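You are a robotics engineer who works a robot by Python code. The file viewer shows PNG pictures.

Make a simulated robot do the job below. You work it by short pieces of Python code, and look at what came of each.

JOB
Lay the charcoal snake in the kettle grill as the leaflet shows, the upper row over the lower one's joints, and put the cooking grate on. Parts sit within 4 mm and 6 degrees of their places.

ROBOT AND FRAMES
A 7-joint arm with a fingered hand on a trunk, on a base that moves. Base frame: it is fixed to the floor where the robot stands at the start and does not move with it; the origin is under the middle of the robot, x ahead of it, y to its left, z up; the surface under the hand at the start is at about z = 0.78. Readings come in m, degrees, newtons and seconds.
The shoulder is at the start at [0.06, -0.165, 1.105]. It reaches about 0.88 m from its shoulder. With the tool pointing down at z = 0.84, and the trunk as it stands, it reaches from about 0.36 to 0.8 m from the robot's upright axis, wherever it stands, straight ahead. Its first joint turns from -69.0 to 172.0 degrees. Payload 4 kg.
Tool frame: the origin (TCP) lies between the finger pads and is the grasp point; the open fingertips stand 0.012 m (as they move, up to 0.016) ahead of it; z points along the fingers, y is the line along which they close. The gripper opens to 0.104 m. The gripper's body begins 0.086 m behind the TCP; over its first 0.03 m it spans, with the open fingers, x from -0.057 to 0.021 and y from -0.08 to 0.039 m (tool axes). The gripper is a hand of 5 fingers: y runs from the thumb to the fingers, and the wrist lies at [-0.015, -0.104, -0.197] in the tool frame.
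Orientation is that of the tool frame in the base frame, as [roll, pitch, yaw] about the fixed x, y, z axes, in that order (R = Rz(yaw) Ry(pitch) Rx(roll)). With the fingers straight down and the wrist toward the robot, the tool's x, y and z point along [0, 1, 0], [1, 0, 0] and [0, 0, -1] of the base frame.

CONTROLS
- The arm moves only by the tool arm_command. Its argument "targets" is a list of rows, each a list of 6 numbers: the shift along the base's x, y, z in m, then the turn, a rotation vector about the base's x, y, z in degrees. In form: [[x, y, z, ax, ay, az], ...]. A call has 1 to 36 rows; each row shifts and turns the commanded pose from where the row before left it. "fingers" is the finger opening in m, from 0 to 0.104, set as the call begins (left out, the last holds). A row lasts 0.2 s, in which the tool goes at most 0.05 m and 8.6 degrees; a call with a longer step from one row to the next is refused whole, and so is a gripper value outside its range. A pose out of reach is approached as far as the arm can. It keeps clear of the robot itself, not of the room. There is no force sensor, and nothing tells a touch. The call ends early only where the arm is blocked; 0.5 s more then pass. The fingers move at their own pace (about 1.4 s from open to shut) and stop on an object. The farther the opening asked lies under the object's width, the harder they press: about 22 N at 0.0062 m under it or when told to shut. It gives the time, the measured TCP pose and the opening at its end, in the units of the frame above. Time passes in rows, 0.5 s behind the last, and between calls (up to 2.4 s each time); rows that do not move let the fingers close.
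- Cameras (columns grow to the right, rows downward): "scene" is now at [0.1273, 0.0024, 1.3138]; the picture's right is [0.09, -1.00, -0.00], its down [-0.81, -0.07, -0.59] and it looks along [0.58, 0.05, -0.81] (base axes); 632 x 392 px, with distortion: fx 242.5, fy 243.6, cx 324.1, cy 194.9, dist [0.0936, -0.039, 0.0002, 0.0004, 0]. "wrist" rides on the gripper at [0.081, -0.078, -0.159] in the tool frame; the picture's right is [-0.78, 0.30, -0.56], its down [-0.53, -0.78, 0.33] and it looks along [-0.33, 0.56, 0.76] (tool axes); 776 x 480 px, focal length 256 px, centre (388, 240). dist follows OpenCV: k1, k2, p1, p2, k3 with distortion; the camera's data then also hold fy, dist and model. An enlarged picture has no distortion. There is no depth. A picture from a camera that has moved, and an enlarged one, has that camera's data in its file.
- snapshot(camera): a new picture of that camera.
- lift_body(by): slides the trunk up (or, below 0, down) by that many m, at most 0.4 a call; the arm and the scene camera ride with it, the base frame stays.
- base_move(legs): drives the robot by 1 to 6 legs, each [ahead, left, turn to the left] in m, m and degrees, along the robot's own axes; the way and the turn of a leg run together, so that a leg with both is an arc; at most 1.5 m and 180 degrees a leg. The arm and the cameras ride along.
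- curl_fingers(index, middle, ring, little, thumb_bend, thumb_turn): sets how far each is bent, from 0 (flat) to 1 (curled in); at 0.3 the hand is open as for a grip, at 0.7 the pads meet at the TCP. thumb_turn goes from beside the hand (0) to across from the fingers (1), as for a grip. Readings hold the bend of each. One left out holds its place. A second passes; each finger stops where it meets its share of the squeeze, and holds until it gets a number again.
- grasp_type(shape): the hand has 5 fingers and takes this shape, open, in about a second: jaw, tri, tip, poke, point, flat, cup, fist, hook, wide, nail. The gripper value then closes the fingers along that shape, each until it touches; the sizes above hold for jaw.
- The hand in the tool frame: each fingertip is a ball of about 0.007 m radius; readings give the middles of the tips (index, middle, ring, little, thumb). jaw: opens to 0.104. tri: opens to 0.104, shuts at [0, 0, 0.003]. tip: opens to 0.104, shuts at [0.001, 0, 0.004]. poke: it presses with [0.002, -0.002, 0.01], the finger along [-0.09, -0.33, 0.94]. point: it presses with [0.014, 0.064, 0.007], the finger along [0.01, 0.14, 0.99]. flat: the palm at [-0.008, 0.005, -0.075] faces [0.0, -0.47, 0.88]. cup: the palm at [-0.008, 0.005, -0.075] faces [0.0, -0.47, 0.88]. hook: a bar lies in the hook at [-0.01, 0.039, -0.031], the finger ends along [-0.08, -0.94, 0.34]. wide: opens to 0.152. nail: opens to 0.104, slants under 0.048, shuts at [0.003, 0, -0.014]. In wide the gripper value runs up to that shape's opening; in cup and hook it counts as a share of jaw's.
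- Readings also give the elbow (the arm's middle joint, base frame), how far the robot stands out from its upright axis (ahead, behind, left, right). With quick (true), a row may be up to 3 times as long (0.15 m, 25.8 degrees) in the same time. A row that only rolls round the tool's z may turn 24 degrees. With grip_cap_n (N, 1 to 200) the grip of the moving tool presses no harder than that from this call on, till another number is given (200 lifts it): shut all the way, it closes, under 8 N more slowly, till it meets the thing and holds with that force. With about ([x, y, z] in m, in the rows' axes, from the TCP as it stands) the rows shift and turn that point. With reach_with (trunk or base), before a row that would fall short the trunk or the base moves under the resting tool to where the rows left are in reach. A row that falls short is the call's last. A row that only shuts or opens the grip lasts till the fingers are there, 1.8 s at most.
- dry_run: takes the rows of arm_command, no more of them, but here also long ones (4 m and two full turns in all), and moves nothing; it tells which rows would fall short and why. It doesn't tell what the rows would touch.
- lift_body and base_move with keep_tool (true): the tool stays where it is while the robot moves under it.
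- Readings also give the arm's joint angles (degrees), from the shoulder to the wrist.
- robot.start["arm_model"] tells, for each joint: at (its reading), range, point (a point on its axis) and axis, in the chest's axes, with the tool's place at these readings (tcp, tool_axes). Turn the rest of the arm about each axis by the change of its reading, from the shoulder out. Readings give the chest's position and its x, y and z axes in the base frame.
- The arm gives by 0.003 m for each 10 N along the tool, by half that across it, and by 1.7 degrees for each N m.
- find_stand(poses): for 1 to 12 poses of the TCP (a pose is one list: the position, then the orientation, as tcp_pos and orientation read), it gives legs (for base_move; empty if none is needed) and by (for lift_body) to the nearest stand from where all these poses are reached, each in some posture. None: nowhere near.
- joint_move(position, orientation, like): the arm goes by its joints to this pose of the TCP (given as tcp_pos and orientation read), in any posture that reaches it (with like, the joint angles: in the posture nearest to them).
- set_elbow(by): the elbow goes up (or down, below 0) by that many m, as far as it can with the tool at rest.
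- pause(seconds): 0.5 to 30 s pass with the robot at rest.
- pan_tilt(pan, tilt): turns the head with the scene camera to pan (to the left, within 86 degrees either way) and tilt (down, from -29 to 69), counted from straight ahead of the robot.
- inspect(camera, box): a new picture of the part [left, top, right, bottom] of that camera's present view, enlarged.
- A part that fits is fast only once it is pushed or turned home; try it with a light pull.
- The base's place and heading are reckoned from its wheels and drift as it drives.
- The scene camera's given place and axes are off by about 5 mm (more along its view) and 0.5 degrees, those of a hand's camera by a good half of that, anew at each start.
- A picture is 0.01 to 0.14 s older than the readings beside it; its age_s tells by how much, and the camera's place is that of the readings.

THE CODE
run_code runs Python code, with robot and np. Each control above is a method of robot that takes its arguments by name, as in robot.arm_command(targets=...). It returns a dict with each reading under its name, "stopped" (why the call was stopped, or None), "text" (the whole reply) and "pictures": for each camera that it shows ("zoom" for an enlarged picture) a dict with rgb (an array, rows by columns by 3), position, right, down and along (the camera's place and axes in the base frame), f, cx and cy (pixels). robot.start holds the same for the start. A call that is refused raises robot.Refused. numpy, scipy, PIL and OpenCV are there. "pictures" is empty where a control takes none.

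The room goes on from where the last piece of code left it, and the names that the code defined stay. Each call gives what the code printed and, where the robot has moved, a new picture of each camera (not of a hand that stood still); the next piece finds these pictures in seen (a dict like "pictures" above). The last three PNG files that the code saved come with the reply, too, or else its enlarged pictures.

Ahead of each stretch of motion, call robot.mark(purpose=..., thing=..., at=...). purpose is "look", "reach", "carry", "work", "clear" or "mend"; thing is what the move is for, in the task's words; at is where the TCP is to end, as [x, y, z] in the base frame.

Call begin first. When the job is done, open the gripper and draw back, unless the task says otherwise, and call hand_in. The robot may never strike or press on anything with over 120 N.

Request:
begin()

```text
The code runs in /workdir/runs/start0.
clock: 0.0
tcp_pos: [0.4269, -0.2403, 1.2031]
orientation: [-179.9, -0.2, 90.0]
finger_gap: 0.1035
shape: jaw
bend: [0.3, 0.3, 0.3, 0.3, 0.3, 0.97]
fingertips: [[0.0061, 0.058, 0.0033], [-0.011, 0.0591, 0.0042], [-0.0277, 0.0588, 0.0002], [-0.0433, 0.0564, -0.0191], [0.0005, -0.0592, 0.002]]
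joint angles: [105.3, 59.6, -47.8, 111.6, -92.2, 115.4, -132.6]
elbow: [0.2364, -0.4502, 1.1669]
trunk travel left (down, up): [-0.6, 0.31]
robot x, y, heading: [0.0033, -0.0002, -0.1]
stands out: [0.504, 0.24, 0.24, 0.534]
chest position: [0.0026, -0.0049, 1.1053]
chest axes: [[1.0, 0.0, -0.0019], [0.0, 1.0, 0.0032], [0.0019, -0.0032, 1.0]]
head pan, tilt: [5.0, 54.1]
at 0 s; pictures: scene, wrist
```

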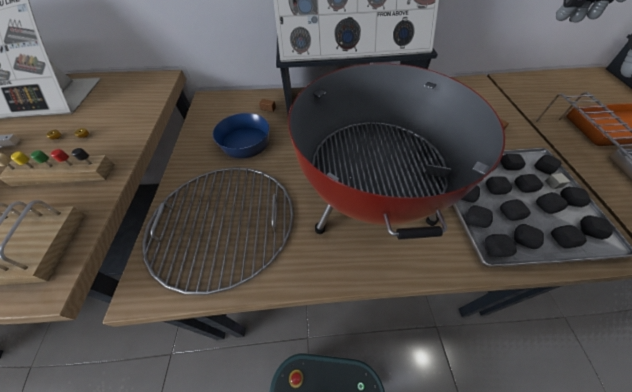

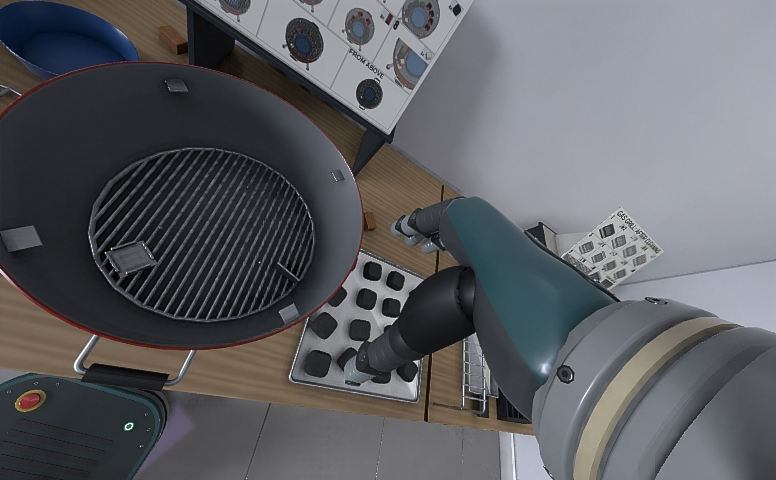

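```python
print(robot.start.keys())
print(robot.start['arm_model'])
for k,v in robot.start['pictures'].items():
    print(k,{a:b for a,b in v.items() if a!='rgb'})
r=robot.inspect(camera='scene',box=[260,0,450,90])
r=robot.inspect(camera='wrist',box=[200,0,480,160])
print(r['text'])
```

```text
dict_keys(['stopped', 'text', 'clock', 'tcp_pos', 'orientation', 'finger_gap', 'shape', 'bend', 'fingertips', 'joint angles', 'elbow', 'trunk travel left (down, up)', 'robot x, y, heading', 'stands out', 'chest position', 'chest axes', 'head pan, tilt', 'pictures', 'arm_model'])
{'at': [105.28, 59.55, -47.83, 111.56, -92.17, 115.45, -132.61], 'range': [[-66.0, 170.0], [-23.0, 147.0], [-147.0, 147.0], [2.0, 144.0], [-164.0, 164.0], [-115.0, 115.0], [-172.0, 172.0]], 'point': [[0.0579, -0.0915, 0.0003], [0.0579, -0.1615, 0.0005], [0.1077, -0.2493, 0.0145], [0.2328, -0.4469, 0.0635], [0.2684, -0.3917, 0.1446], [0.318, -0.2462, 0.2986], [0.3512, -0.2465, 0.2548]], 'axis': [[0.0, -1.0, 0.0032], [0.2653, -0.0031, -0.9642], [0.4886, -0.8617, 0.1372], [-0.7547, -0.3384, 0.5621], [0.2278, 0.6683, 0.7082], [-0.5863, 0.6748, -0.4482], [0.6041, -0.0044, -0.7969]], 'slides': [False, False, False, False, False, False, False], 'tcp': [0.423, -0.2323, 0.1016], 'tool_axes': [[0.0002, 1.0, -0.0054], [1.0, -0.0002, 0.0029], [0.0029, -0.0054, -1.0]]}
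scene {'position': array([0.1273, 0.0024, 1.3138]), 'right': array([ 0.088 , -0.9961, -0.0034]), 'down': array([-0.8076, -0.0694, -0.5856]), 'along': array([ 0.5831,  0.0542, -0.8106]), 'f': 242.5, 'cx': 324.1, 'cy': 194.9, 'fy': 243.6, 'dist': array([ 0.0936, -0.039 ,  0.0002,  0.0004,  0.    ]), 'model': 'radial', 'age_s': 0.034}
wrist {'position': array([ 0.3494, -0.1593,  1.3644]), 'right': array([ 0.2974, -0.7757,  0.5565]), 'down': array([-0.7775, -0.5351, -0.3304]), 'along': array([ 0.554 , -0.3344, -0.7624]), 'f': 256.4, 'cx': 388.0, 'cy': 240.0, 'age_s': 0.05}
2.77 times; it has an f, cx and cy of its own
at 0 s; pictures: 002_zoom.png, 003_zoom.png
```

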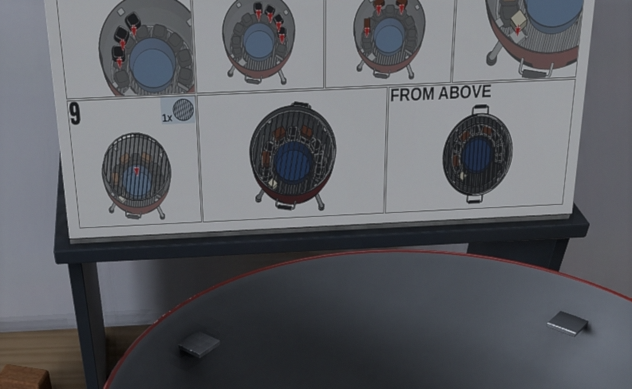

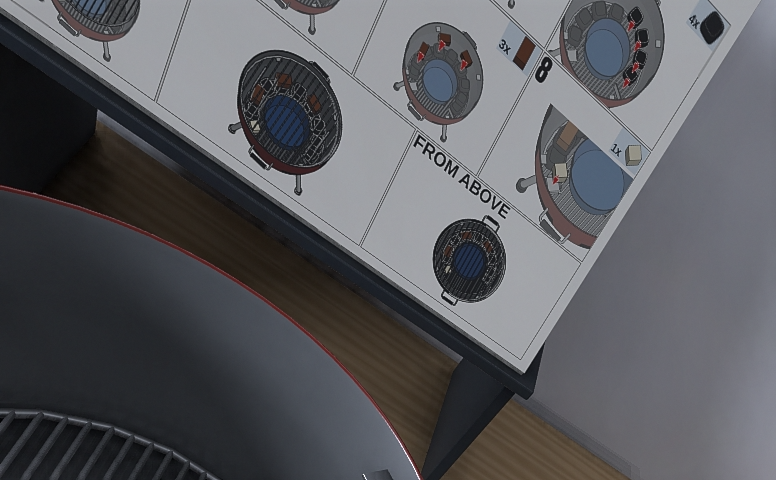

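```python
robot.mark(purpose='look',thing='leaflet',at=[0.4269,-0.2403,1.2031])
r=robot.pan_tilt(pan=0,tilt=22)
print(r['text'])
print({a:b for a,b in r['pictures'].get('scene',{}).items() if a!='rgb'})
```

```text
clock: 1.4
tcp_pos: [0.427, -0.2406, 1.2035]
orientation: [-179.9, -0.2, 90.0]
finger_gap: 0.1035
shape: jaw
bend: [0.3, 0.3, 0.3, 0.3, 0.3, 0.97]
fingertips: [[0.0061, 0.058, 0.0033], [-0.011, 0.0591, 0.0042], [-0.0277, 0.0588, 0.0002], [-0.0433, 0.0564, -0.0191], [0.0005, -0.0592, 0.002]]
joint angles: [105.3, 59.5, -47.8, 111.4, -92.1, 115.5, -132.7]
elbow: [0.2364, -0.4502, 1.1669]
trunk travel left (down, up): [-0.6, 0.31]
robot x, y, heading: [0.0033, -0.0002, -0.1]
stands out: [0.504, 0.24, 0.24, 0.533]
chest position: [0.0026, -0.005, 1.1053]
chest axes: [[1.0, 0.0, -0.0019], [0.0, 1.0, 0.0032], [0.0019, -0.0032, 1.0]]
head pan, tilt: [0.1, 22.0]
{}
at 1 s; pictures: scene, wrist
```

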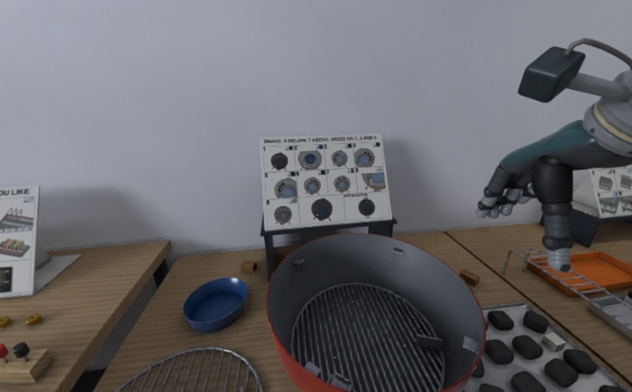

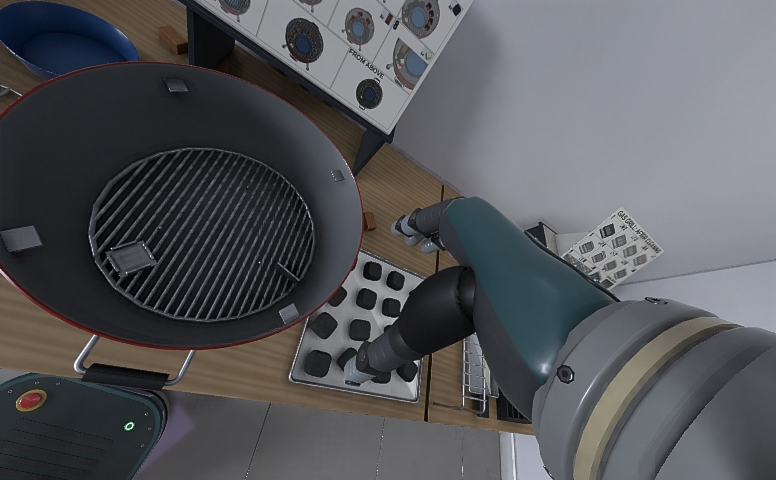

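```python
from PIL import Image
def zoom(cam,box,name=None,scale=1):
    r=robot.inspect(camera=cam,box=box)
    p=r['pictures']['zoom']
    if name:
        im=Image.fromarray(p['rgb'])
        if scale!=1: im=im.resize((int(im.width*scale),int(im.height*scale)),Image.LANCZOS)
        im.save(name)
    return p
a=zoom('scene',[250,128,400,230],'a.png',2)
b=zoom('scene',[255,132,330,180],'b.png',2)
c=zoom('scene',[320,132,395,180],'c.png',2)
print(a['rgb'].shape,b['rgb'].shape,b['f'])
```

```text
(389, 632, 3) (389, 632, 3) 1986.4
at 1 s; pictures: a.png, b.png, c.png
```

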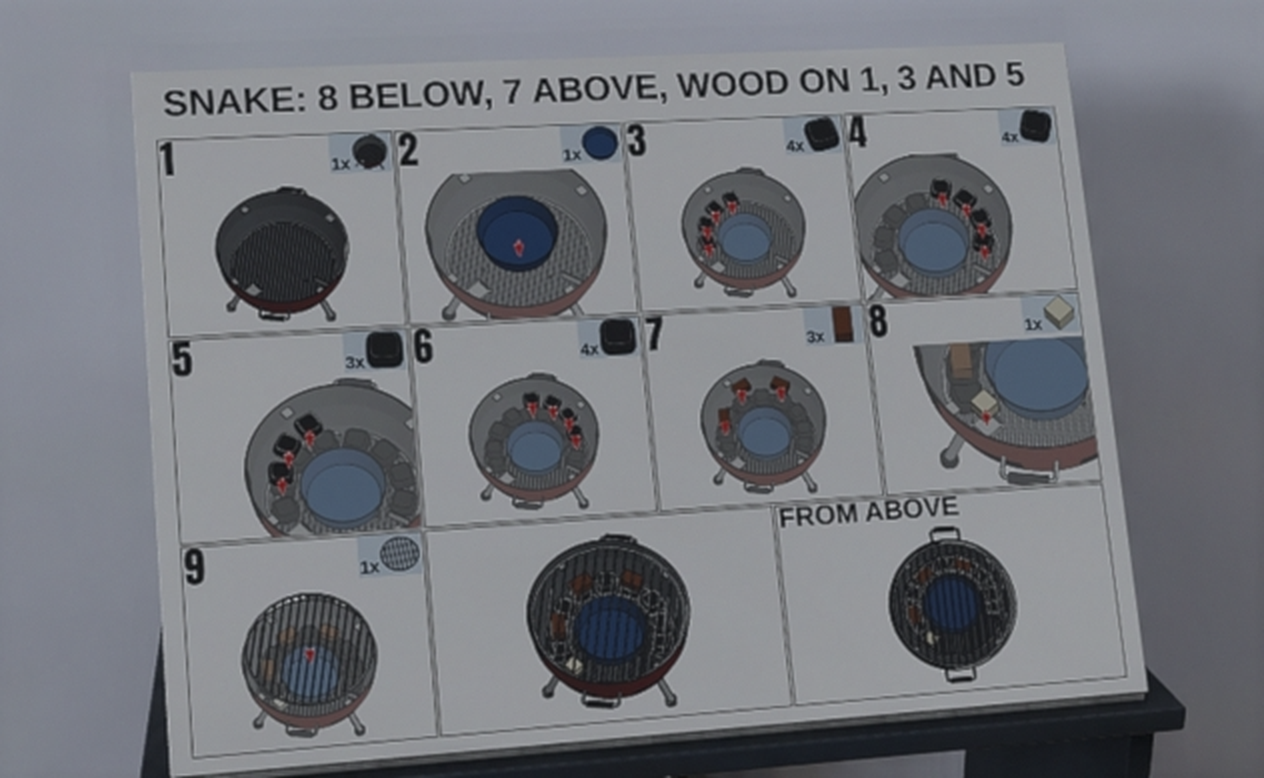

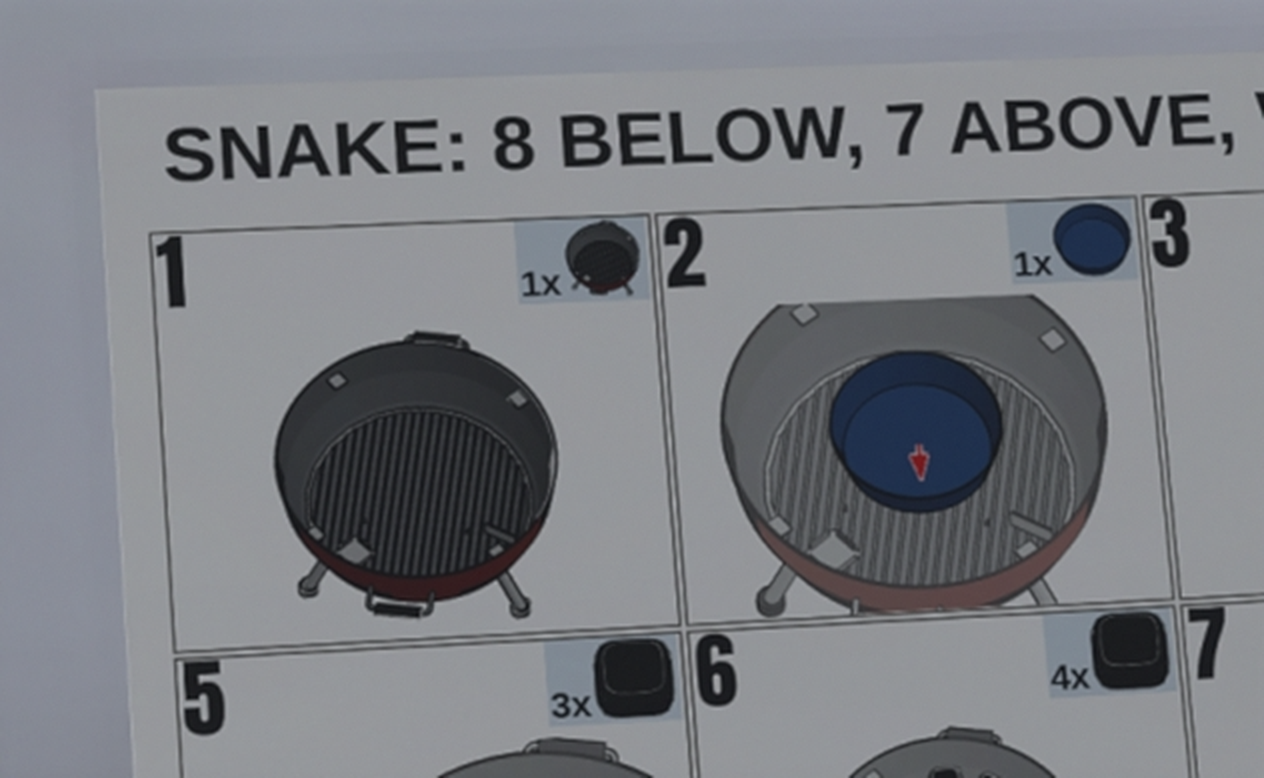

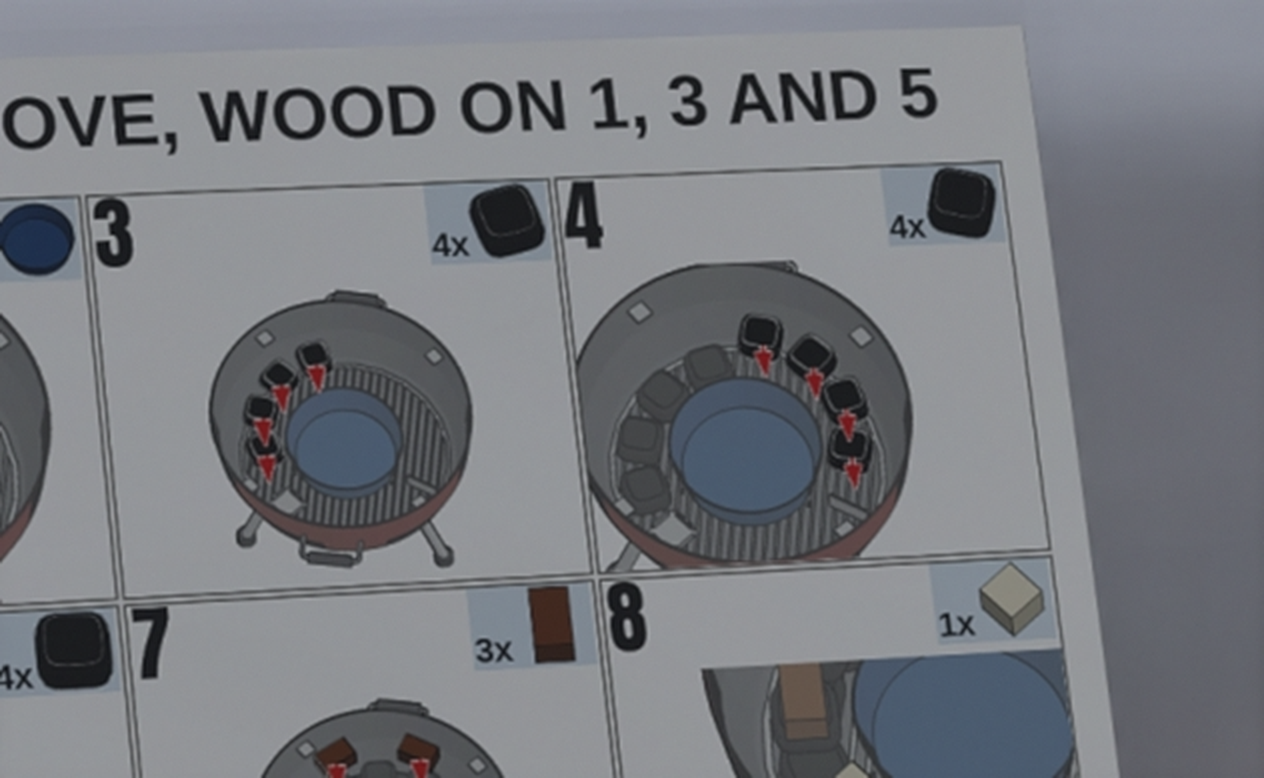

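```python
def bright(p,name,scale=2,gain=1.6,crop=None,gamma=1.0):
    a=(np.clip((p['rgb']/255.)**gamma*gain,0,1)*255).astype(np.uint8)
    im=Image.fromarray(a)
    if crop: im=im.crop(crop)
    im=im.resize((int(im.width*scale),int(im.height*scale)),Image.BICUBIC); im.save(name)
a=zoom('scene',[262,165,332,200]); bright(a,'a.png')
b=zoom('scene',[322,162,392,200]); bright(b,'b.png')
c=zoom('scene',[305,190,392,226]); bright(c,'c.png')
LE=[a,b,c]
```

```text
at 1 s; pictures: a.png, b.png, c.png
```

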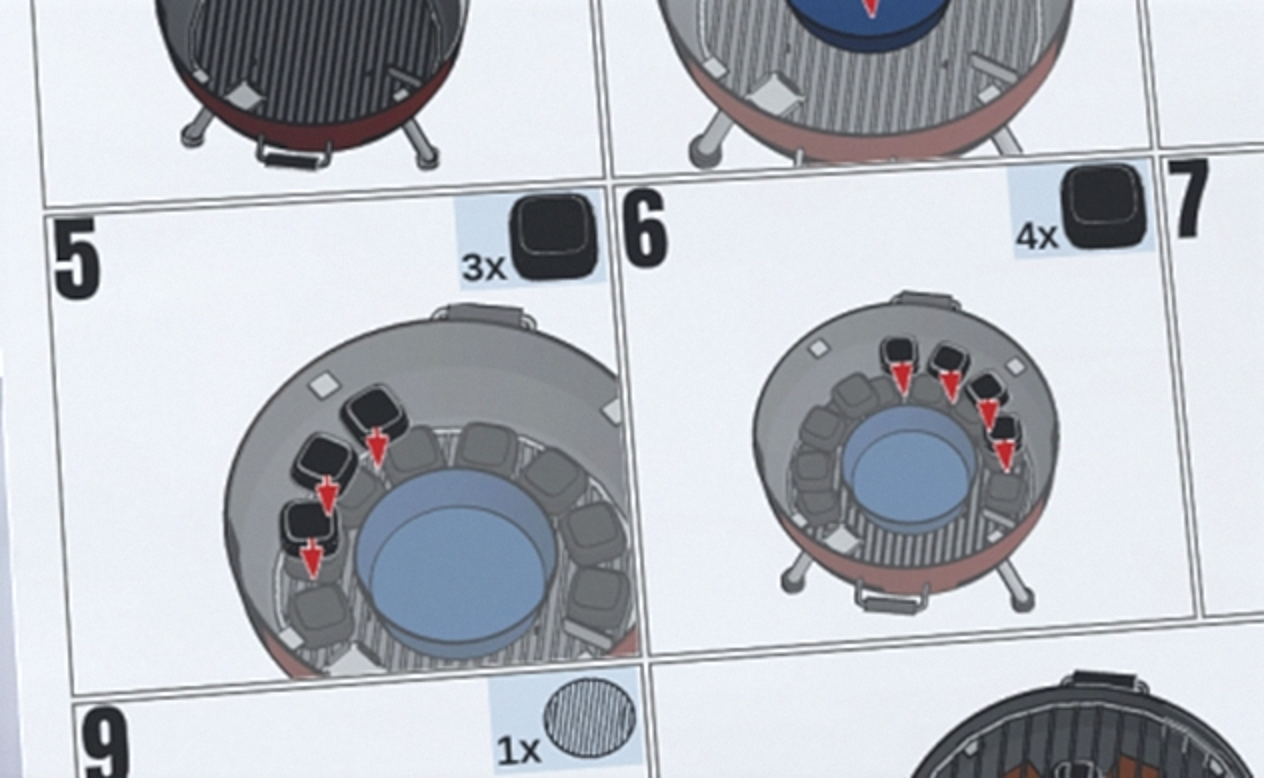

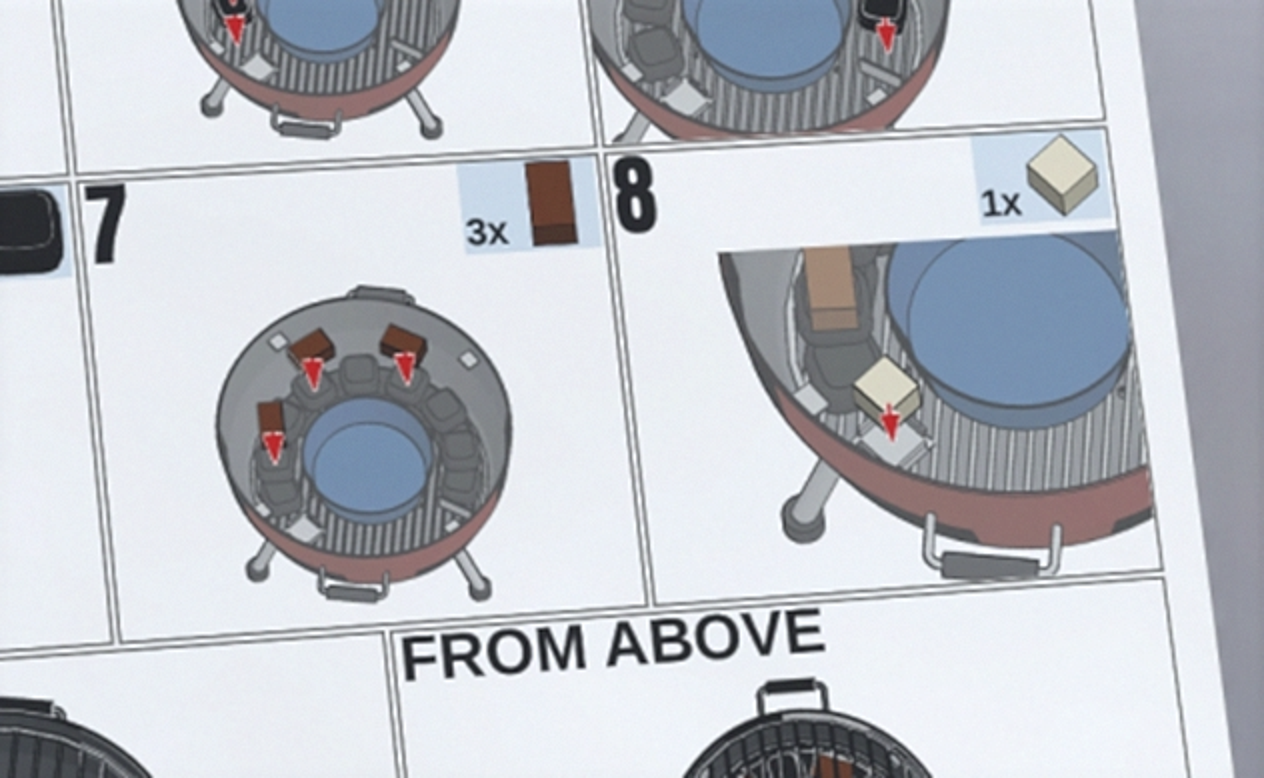

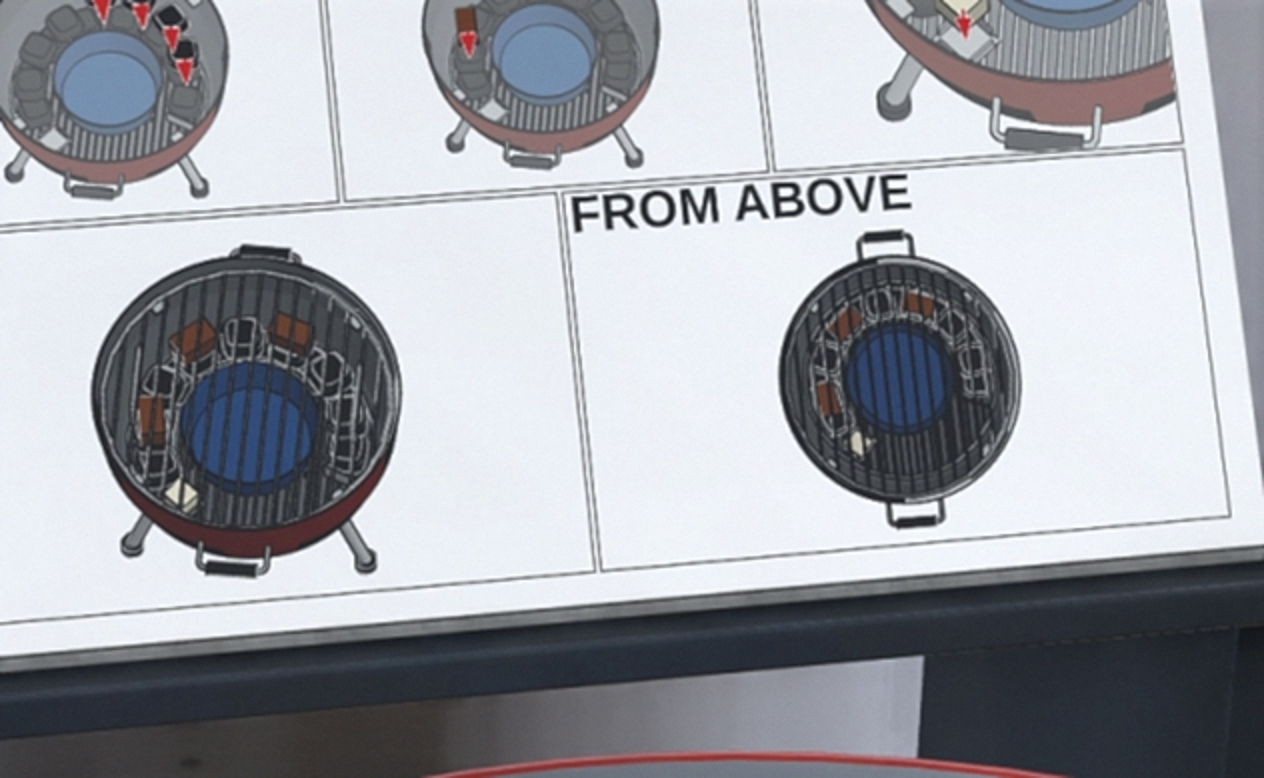

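```python
a=zoom('wrist',[335,65,405,120]); bright(a,'a.png',scale=2,gain=1.8,gamma=0.8)
b=zoom('wrist',[75,135,330,335]); bright(b,'b.png',scale=2,gain=1.5,gamma=0.8)
c=zoom('wrist',[270,10,340,72]); bright(c,'c.png',scale=2,gain=1.8,gamma=0.8)
W0=b; WA=a
print({k:v for k,v in a.items() if k!='rgb'},a['rgb'].shape)
print({k:v for k,v in b.items() if k!='rgb'},b['rgb'].shape)
```

```text
{'position': array([ 0.3503, -0.1593,  1.3636]), 'right': array([ 0.2963, -0.7778,  0.5544]), 'down': array([-0.7778, -0.5333, -0.3324]), 'along': array([ 0.5541, -0.3328, -0.763 ]), 'f': 2237.3, 'cx': 545.1, 'cy': 1527.3, 'age_s': 0.051} (480, 776, 3)
{'position': array([ 0.3503, -0.1593,  1.3636]), 'right': array([ 0.2963, -0.7778,  0.5544]), 'down': array([-0.7778, -0.5333, -0.3324]), 'along': array([ 0.5541, -0.3328, -0.763 ]), 'f': 615.3, 'cx': 833.2, 'cy': 252.0, 'age_s': 0.051} (480, 776, 3)
at 1 s; pictures: a.png, b.png, c.png
```

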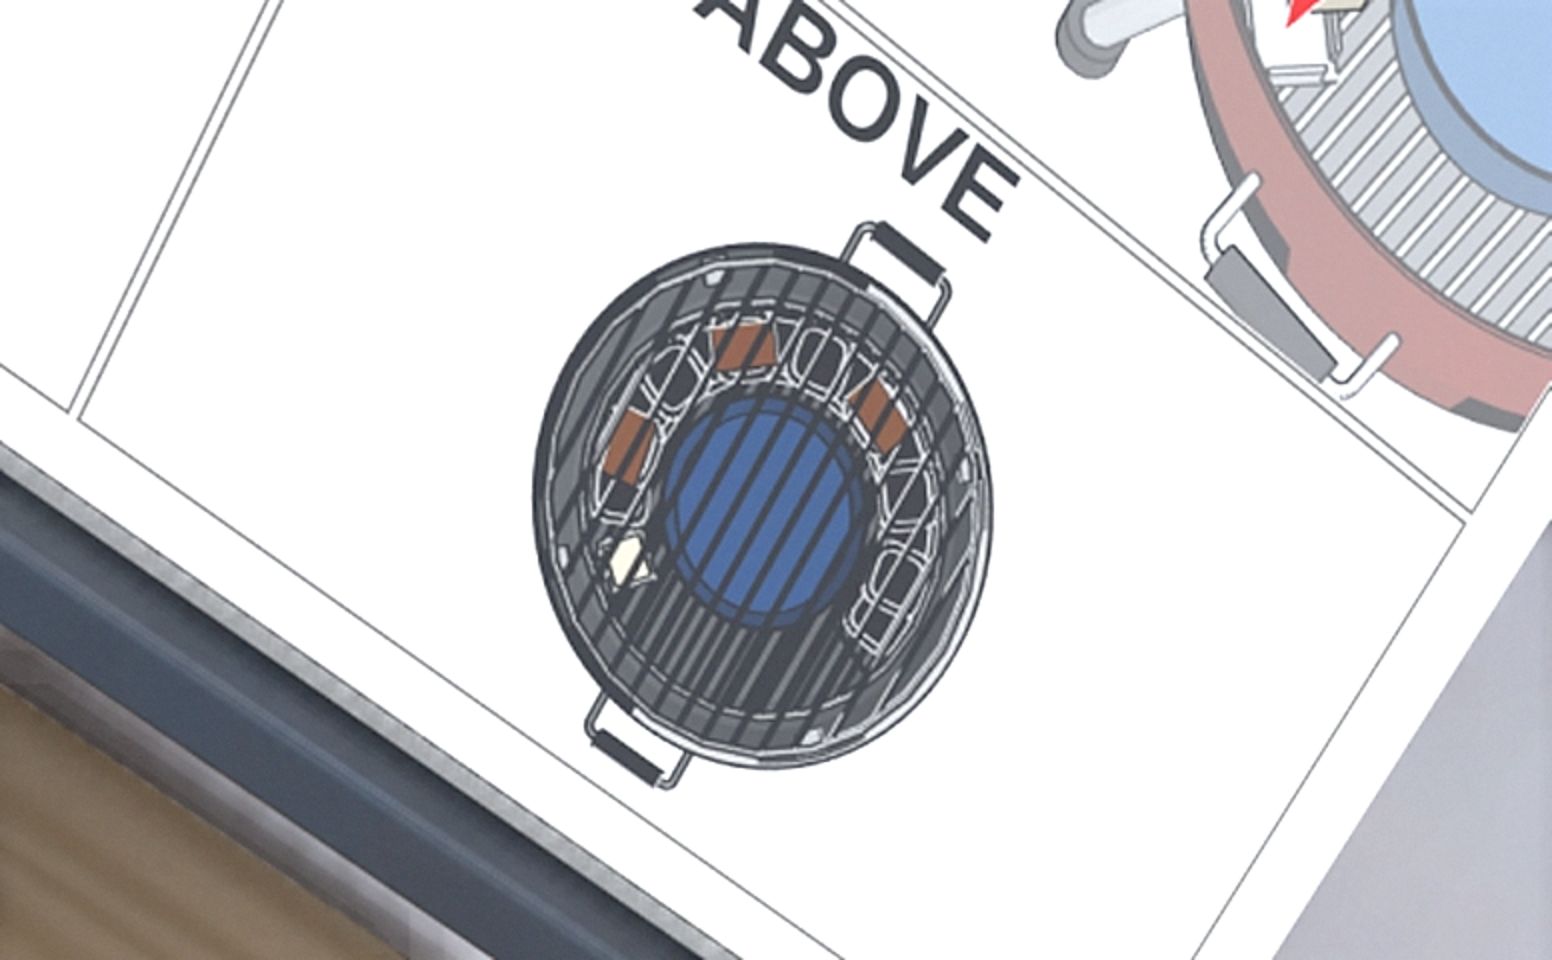

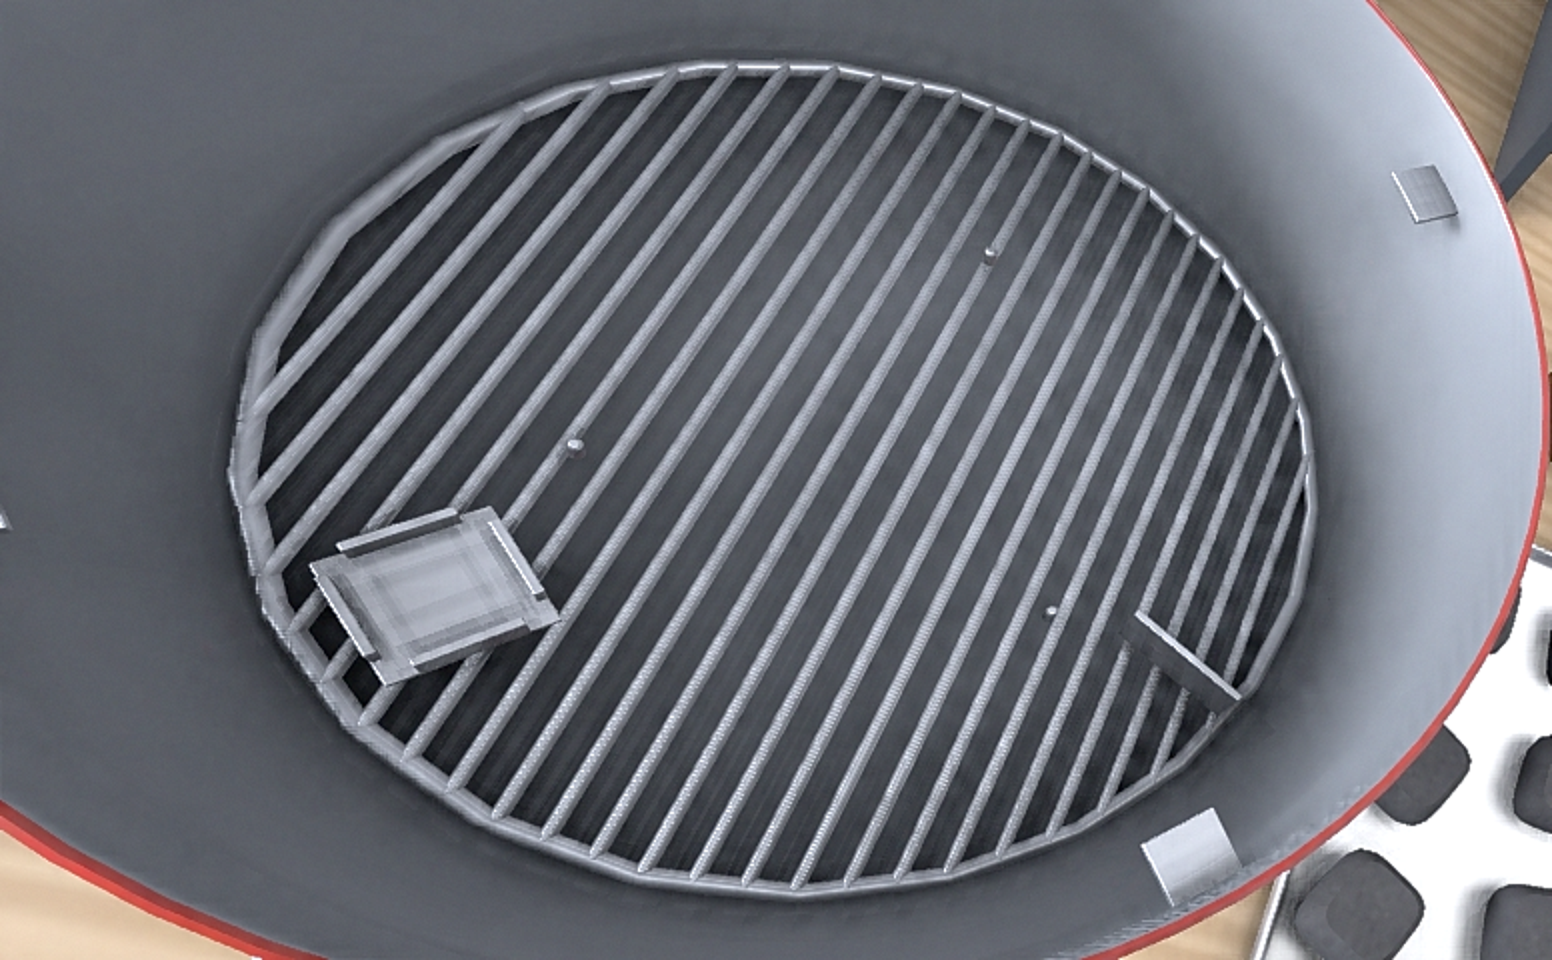

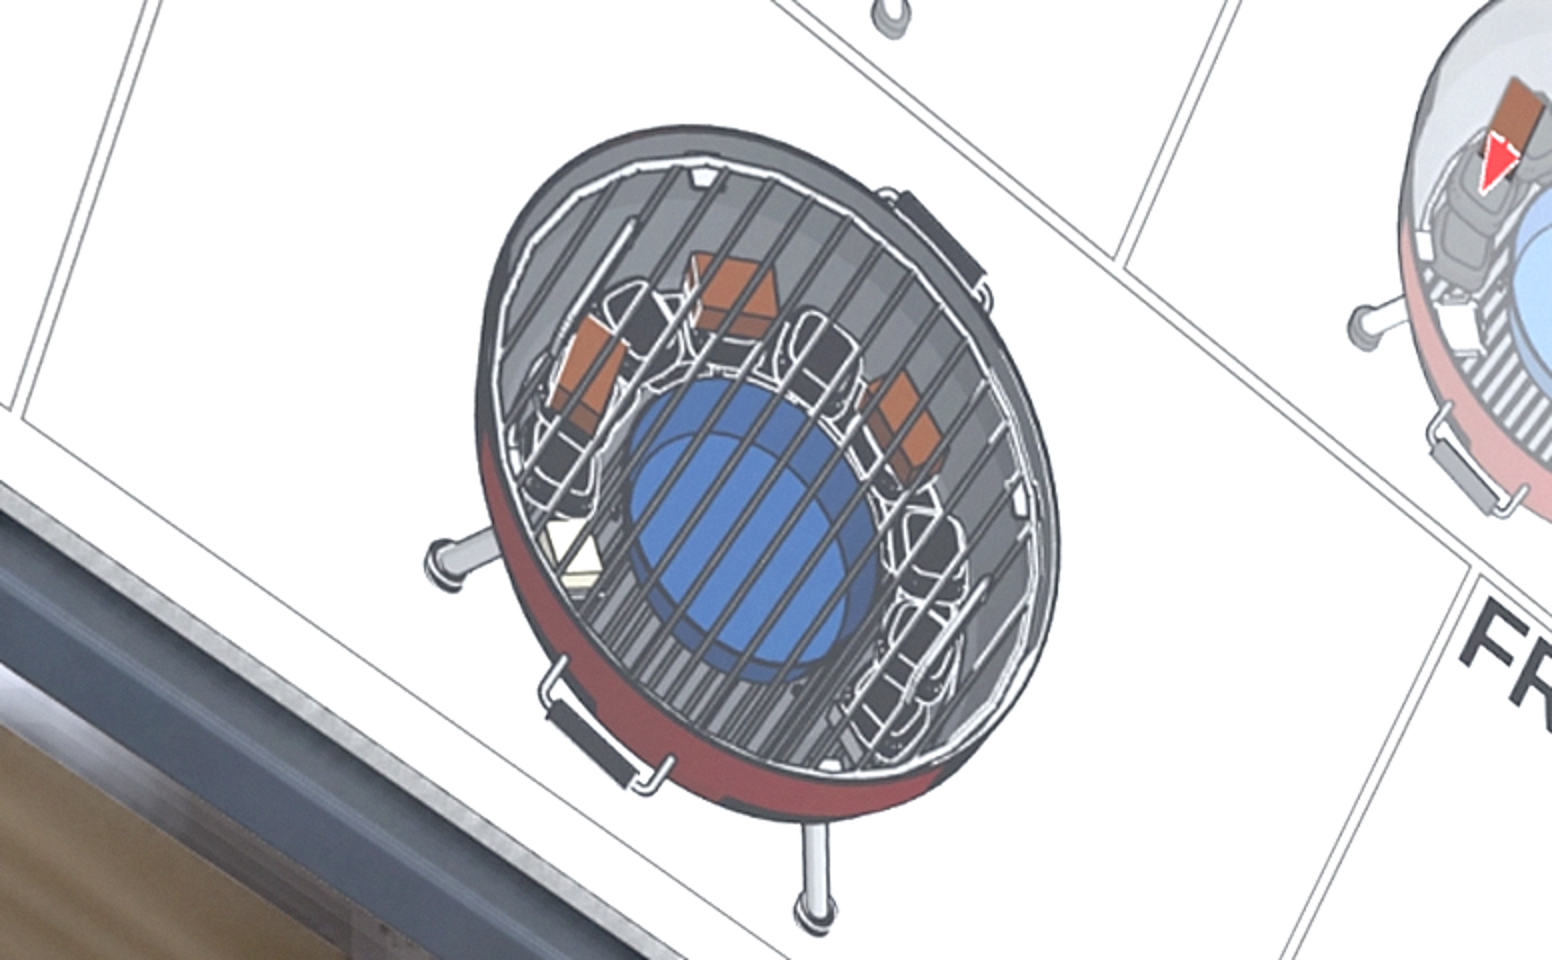

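```python
import cv2, pickle
from scipy.spatial.transform import Rotation as Rot
from scipy.optimize import least_squares
def camR(p):
    R=np.array([p['right'],p['down'],p['along']],float)
    u,s,vt=np.linalg.svd(R); return u@vt
def proj(p,X):
    X=np.atleast_2d(np.asarray(X,float)); c=(X-np.array(p['position']))@camR(p).T
    x=c[:,0]/c[:,2]; y=c[:,1]/c[:,2]
    if p.get('dist') is not None:
        k1,k2,p1,p2,k3=p['dist']; r2=x*x+y*y; k=1+k1*r2+k2*r2*r2+k3*r2**3
        x,y=x*k+2*p1*x*y+p2*(r2+2*x*x), y*k+p1*(r2+2*y*y)+2*p2*x*y
    return np.c_[p['f']*x+p['cx'],p.get('fy',p['f'])*y+p['cy']]
def ray(p,uv):
    uv=np.atleast_2d(np.asarray(uv,float))
    if p.get('dist') is not None:
        K=np.array([[p['f'],0,p['cx']],[0,p.get('fy',p['f']),p['cy']],[0,0,1]])
        n=cv2.undistortPoints(uv.reshape(-1,1,2),K,np.array(p['dist'])).reshape(-1,2)
    else: n=np.c_[(uv[:,0]-p['cx'])/p['f'],(uv[:,1]-p['cy'])/p.get('fy',p['f'])]
    d=np.c_[n,np.ones(len(n))]@camR(p); return d/np.linalg.norm(d,axis=1)[:,None]
def onz(p,uv,z):
    d=ray(p,uv); o=np.array(p['position']); return o+d*((z-o[2])/d[:,2])[:,None]
def tri(obs):
    A=np.zeros((3,3)); b=np.zeros(3)
    for p,uv in obs:
        d=ray(p,uv)[0]; M=np.eye(3)-np.outer(d,d); A+=M; b+=M@np.array(p['position'])
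    X=np.linalg.solve(A,b)
    e=[np.linalg.norm(np.cross(X-np.array(p['position']),ray(p,uv)[0])) for p,uv in obs]
    return X,np.round(np.array(e)*1000,1)
np.set_printoptions(precision=4,suppress=True,linewidth=160)
S22=robot.snapshot(camera='scene')['pictures']['scene']
print({k:v for k,v in S22.items() if k!='rgb'})
# leaflet mosaic
LM=[]
for x0 in (255,300):
    for y0 in (130,170):
        LM.append(zoom('scene',[x0,y0,x0+100,y0+62]))
LW=[]
for bx in ([190,-10,310,70],[270,-10,390,70],[350,-10,470,70],[320,55,440,135]):
    bx=[bx[0],max(0,bx[1]),bx[2],bx[3]]
    LW.append(zoom('wrist',bx))
a=zoom('scene',[160,220,400,370]); bright(a,'a.png',gain=1.4)
b=zoom('scene',[400,230,632,392]); bright(b,'b.png',gain=1.4)
c=zoom('wrist',[280,180,480,420]); bright(c,'c.png',gain=1.3)
A22=a;B22=b;C0=c
```

```text
{'position': array([ 0.1486, -0.0043,  1.3629]), 'right': array([ 0.0009, -1.    , -0.0032]), 'down': array([-0.3761,  0.0026, -0.9266]), 'along': array([ 0.9266,  0.0021, -0.3761]), 'f': 242.5, 'cx': 324.1, 'cy': 194.9, 'fy': 243.6, 'dist': array([ 0.0936, -0.039 ,  0.0002,  0.0004,  0.    ]), 'model': 'radial', 'age_s': 0.036}
at 1 s; pictures: a.png, b.png, c.png
```

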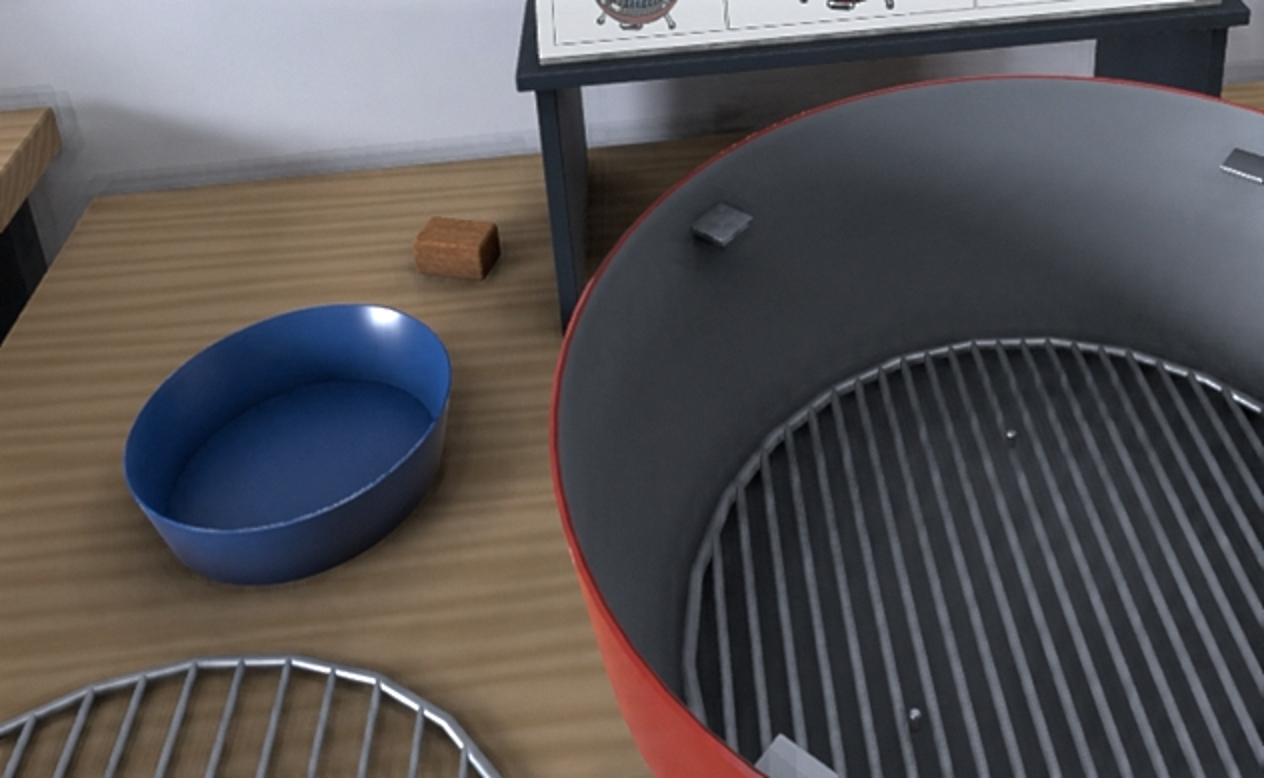

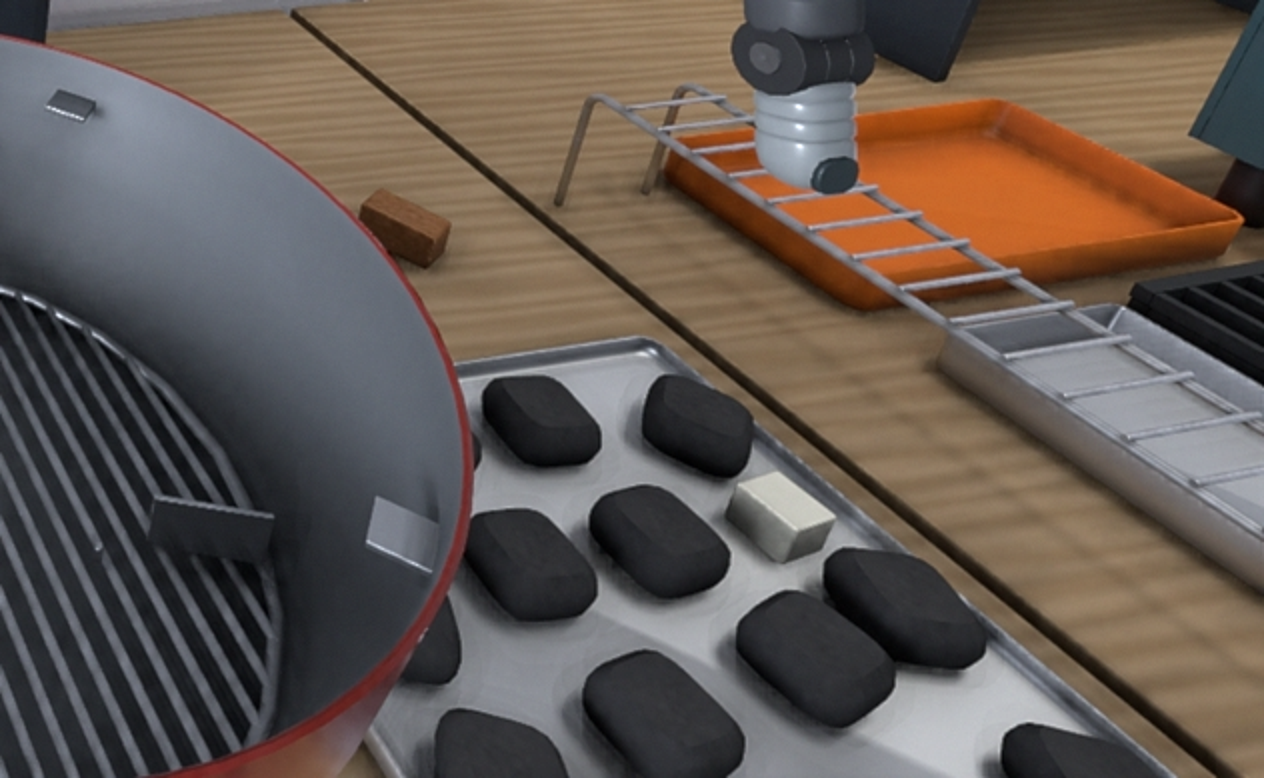

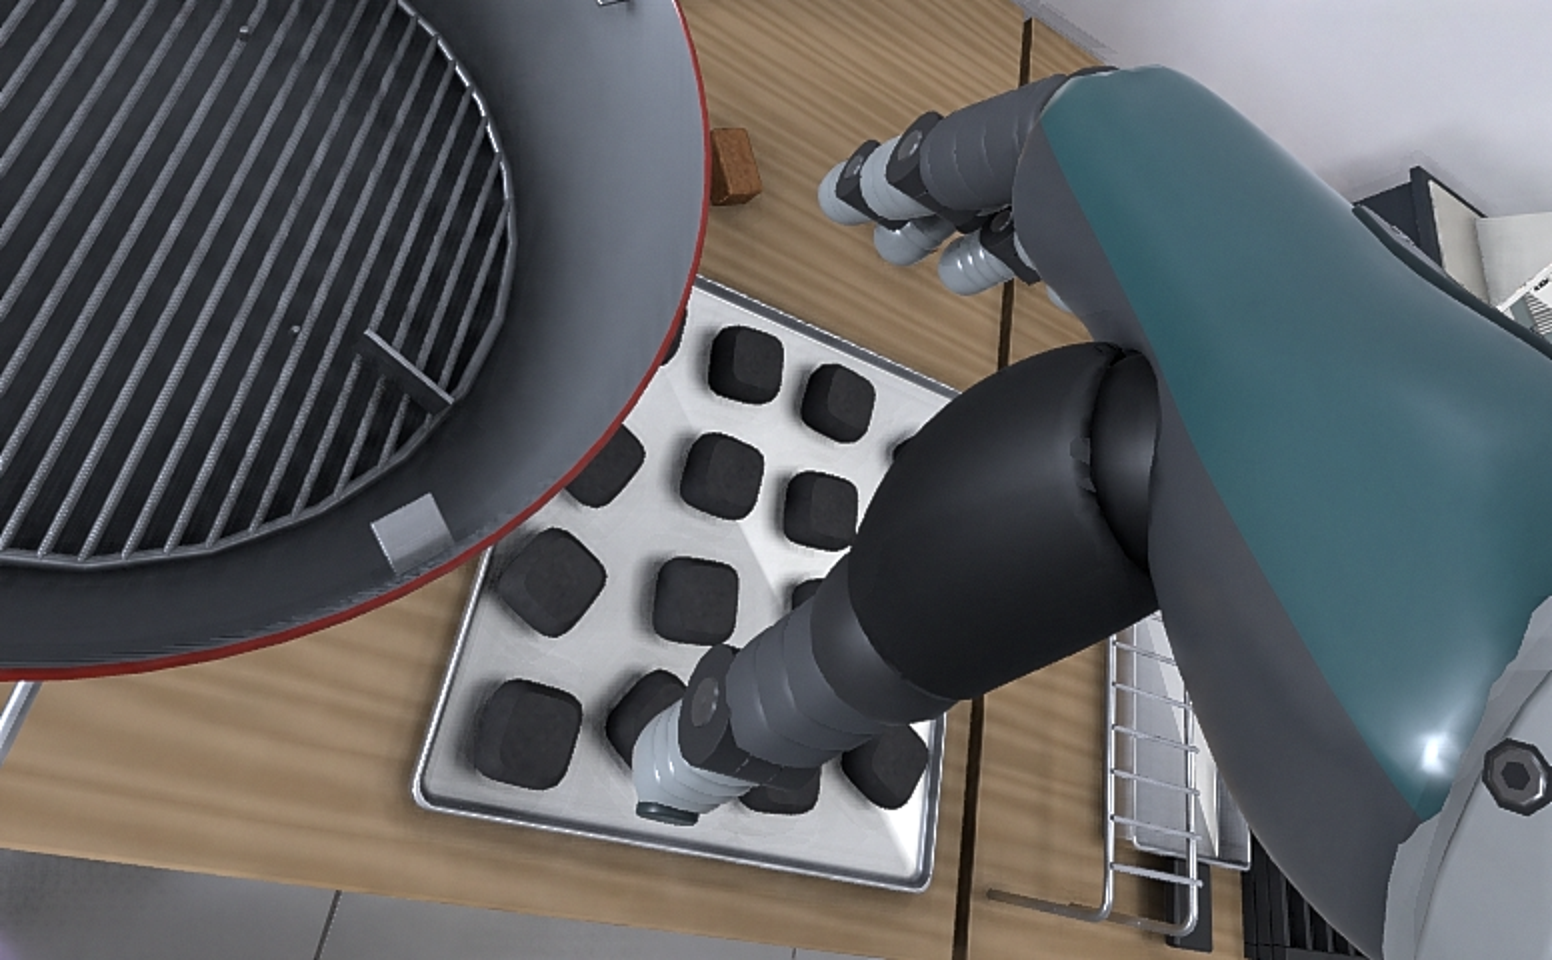

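```python
LA=zoom('scene',[250,128,400,230]); bright(LA,'a.png',gain=1.4)
LB=zoom('wrist',[170,0,490,170]); bright(LB,'b.png',gain=1.3)
print(LA['f'],LB['f'])
```

```text
934.6 621.7
at 1 s; pictures: a.png, b.png
```

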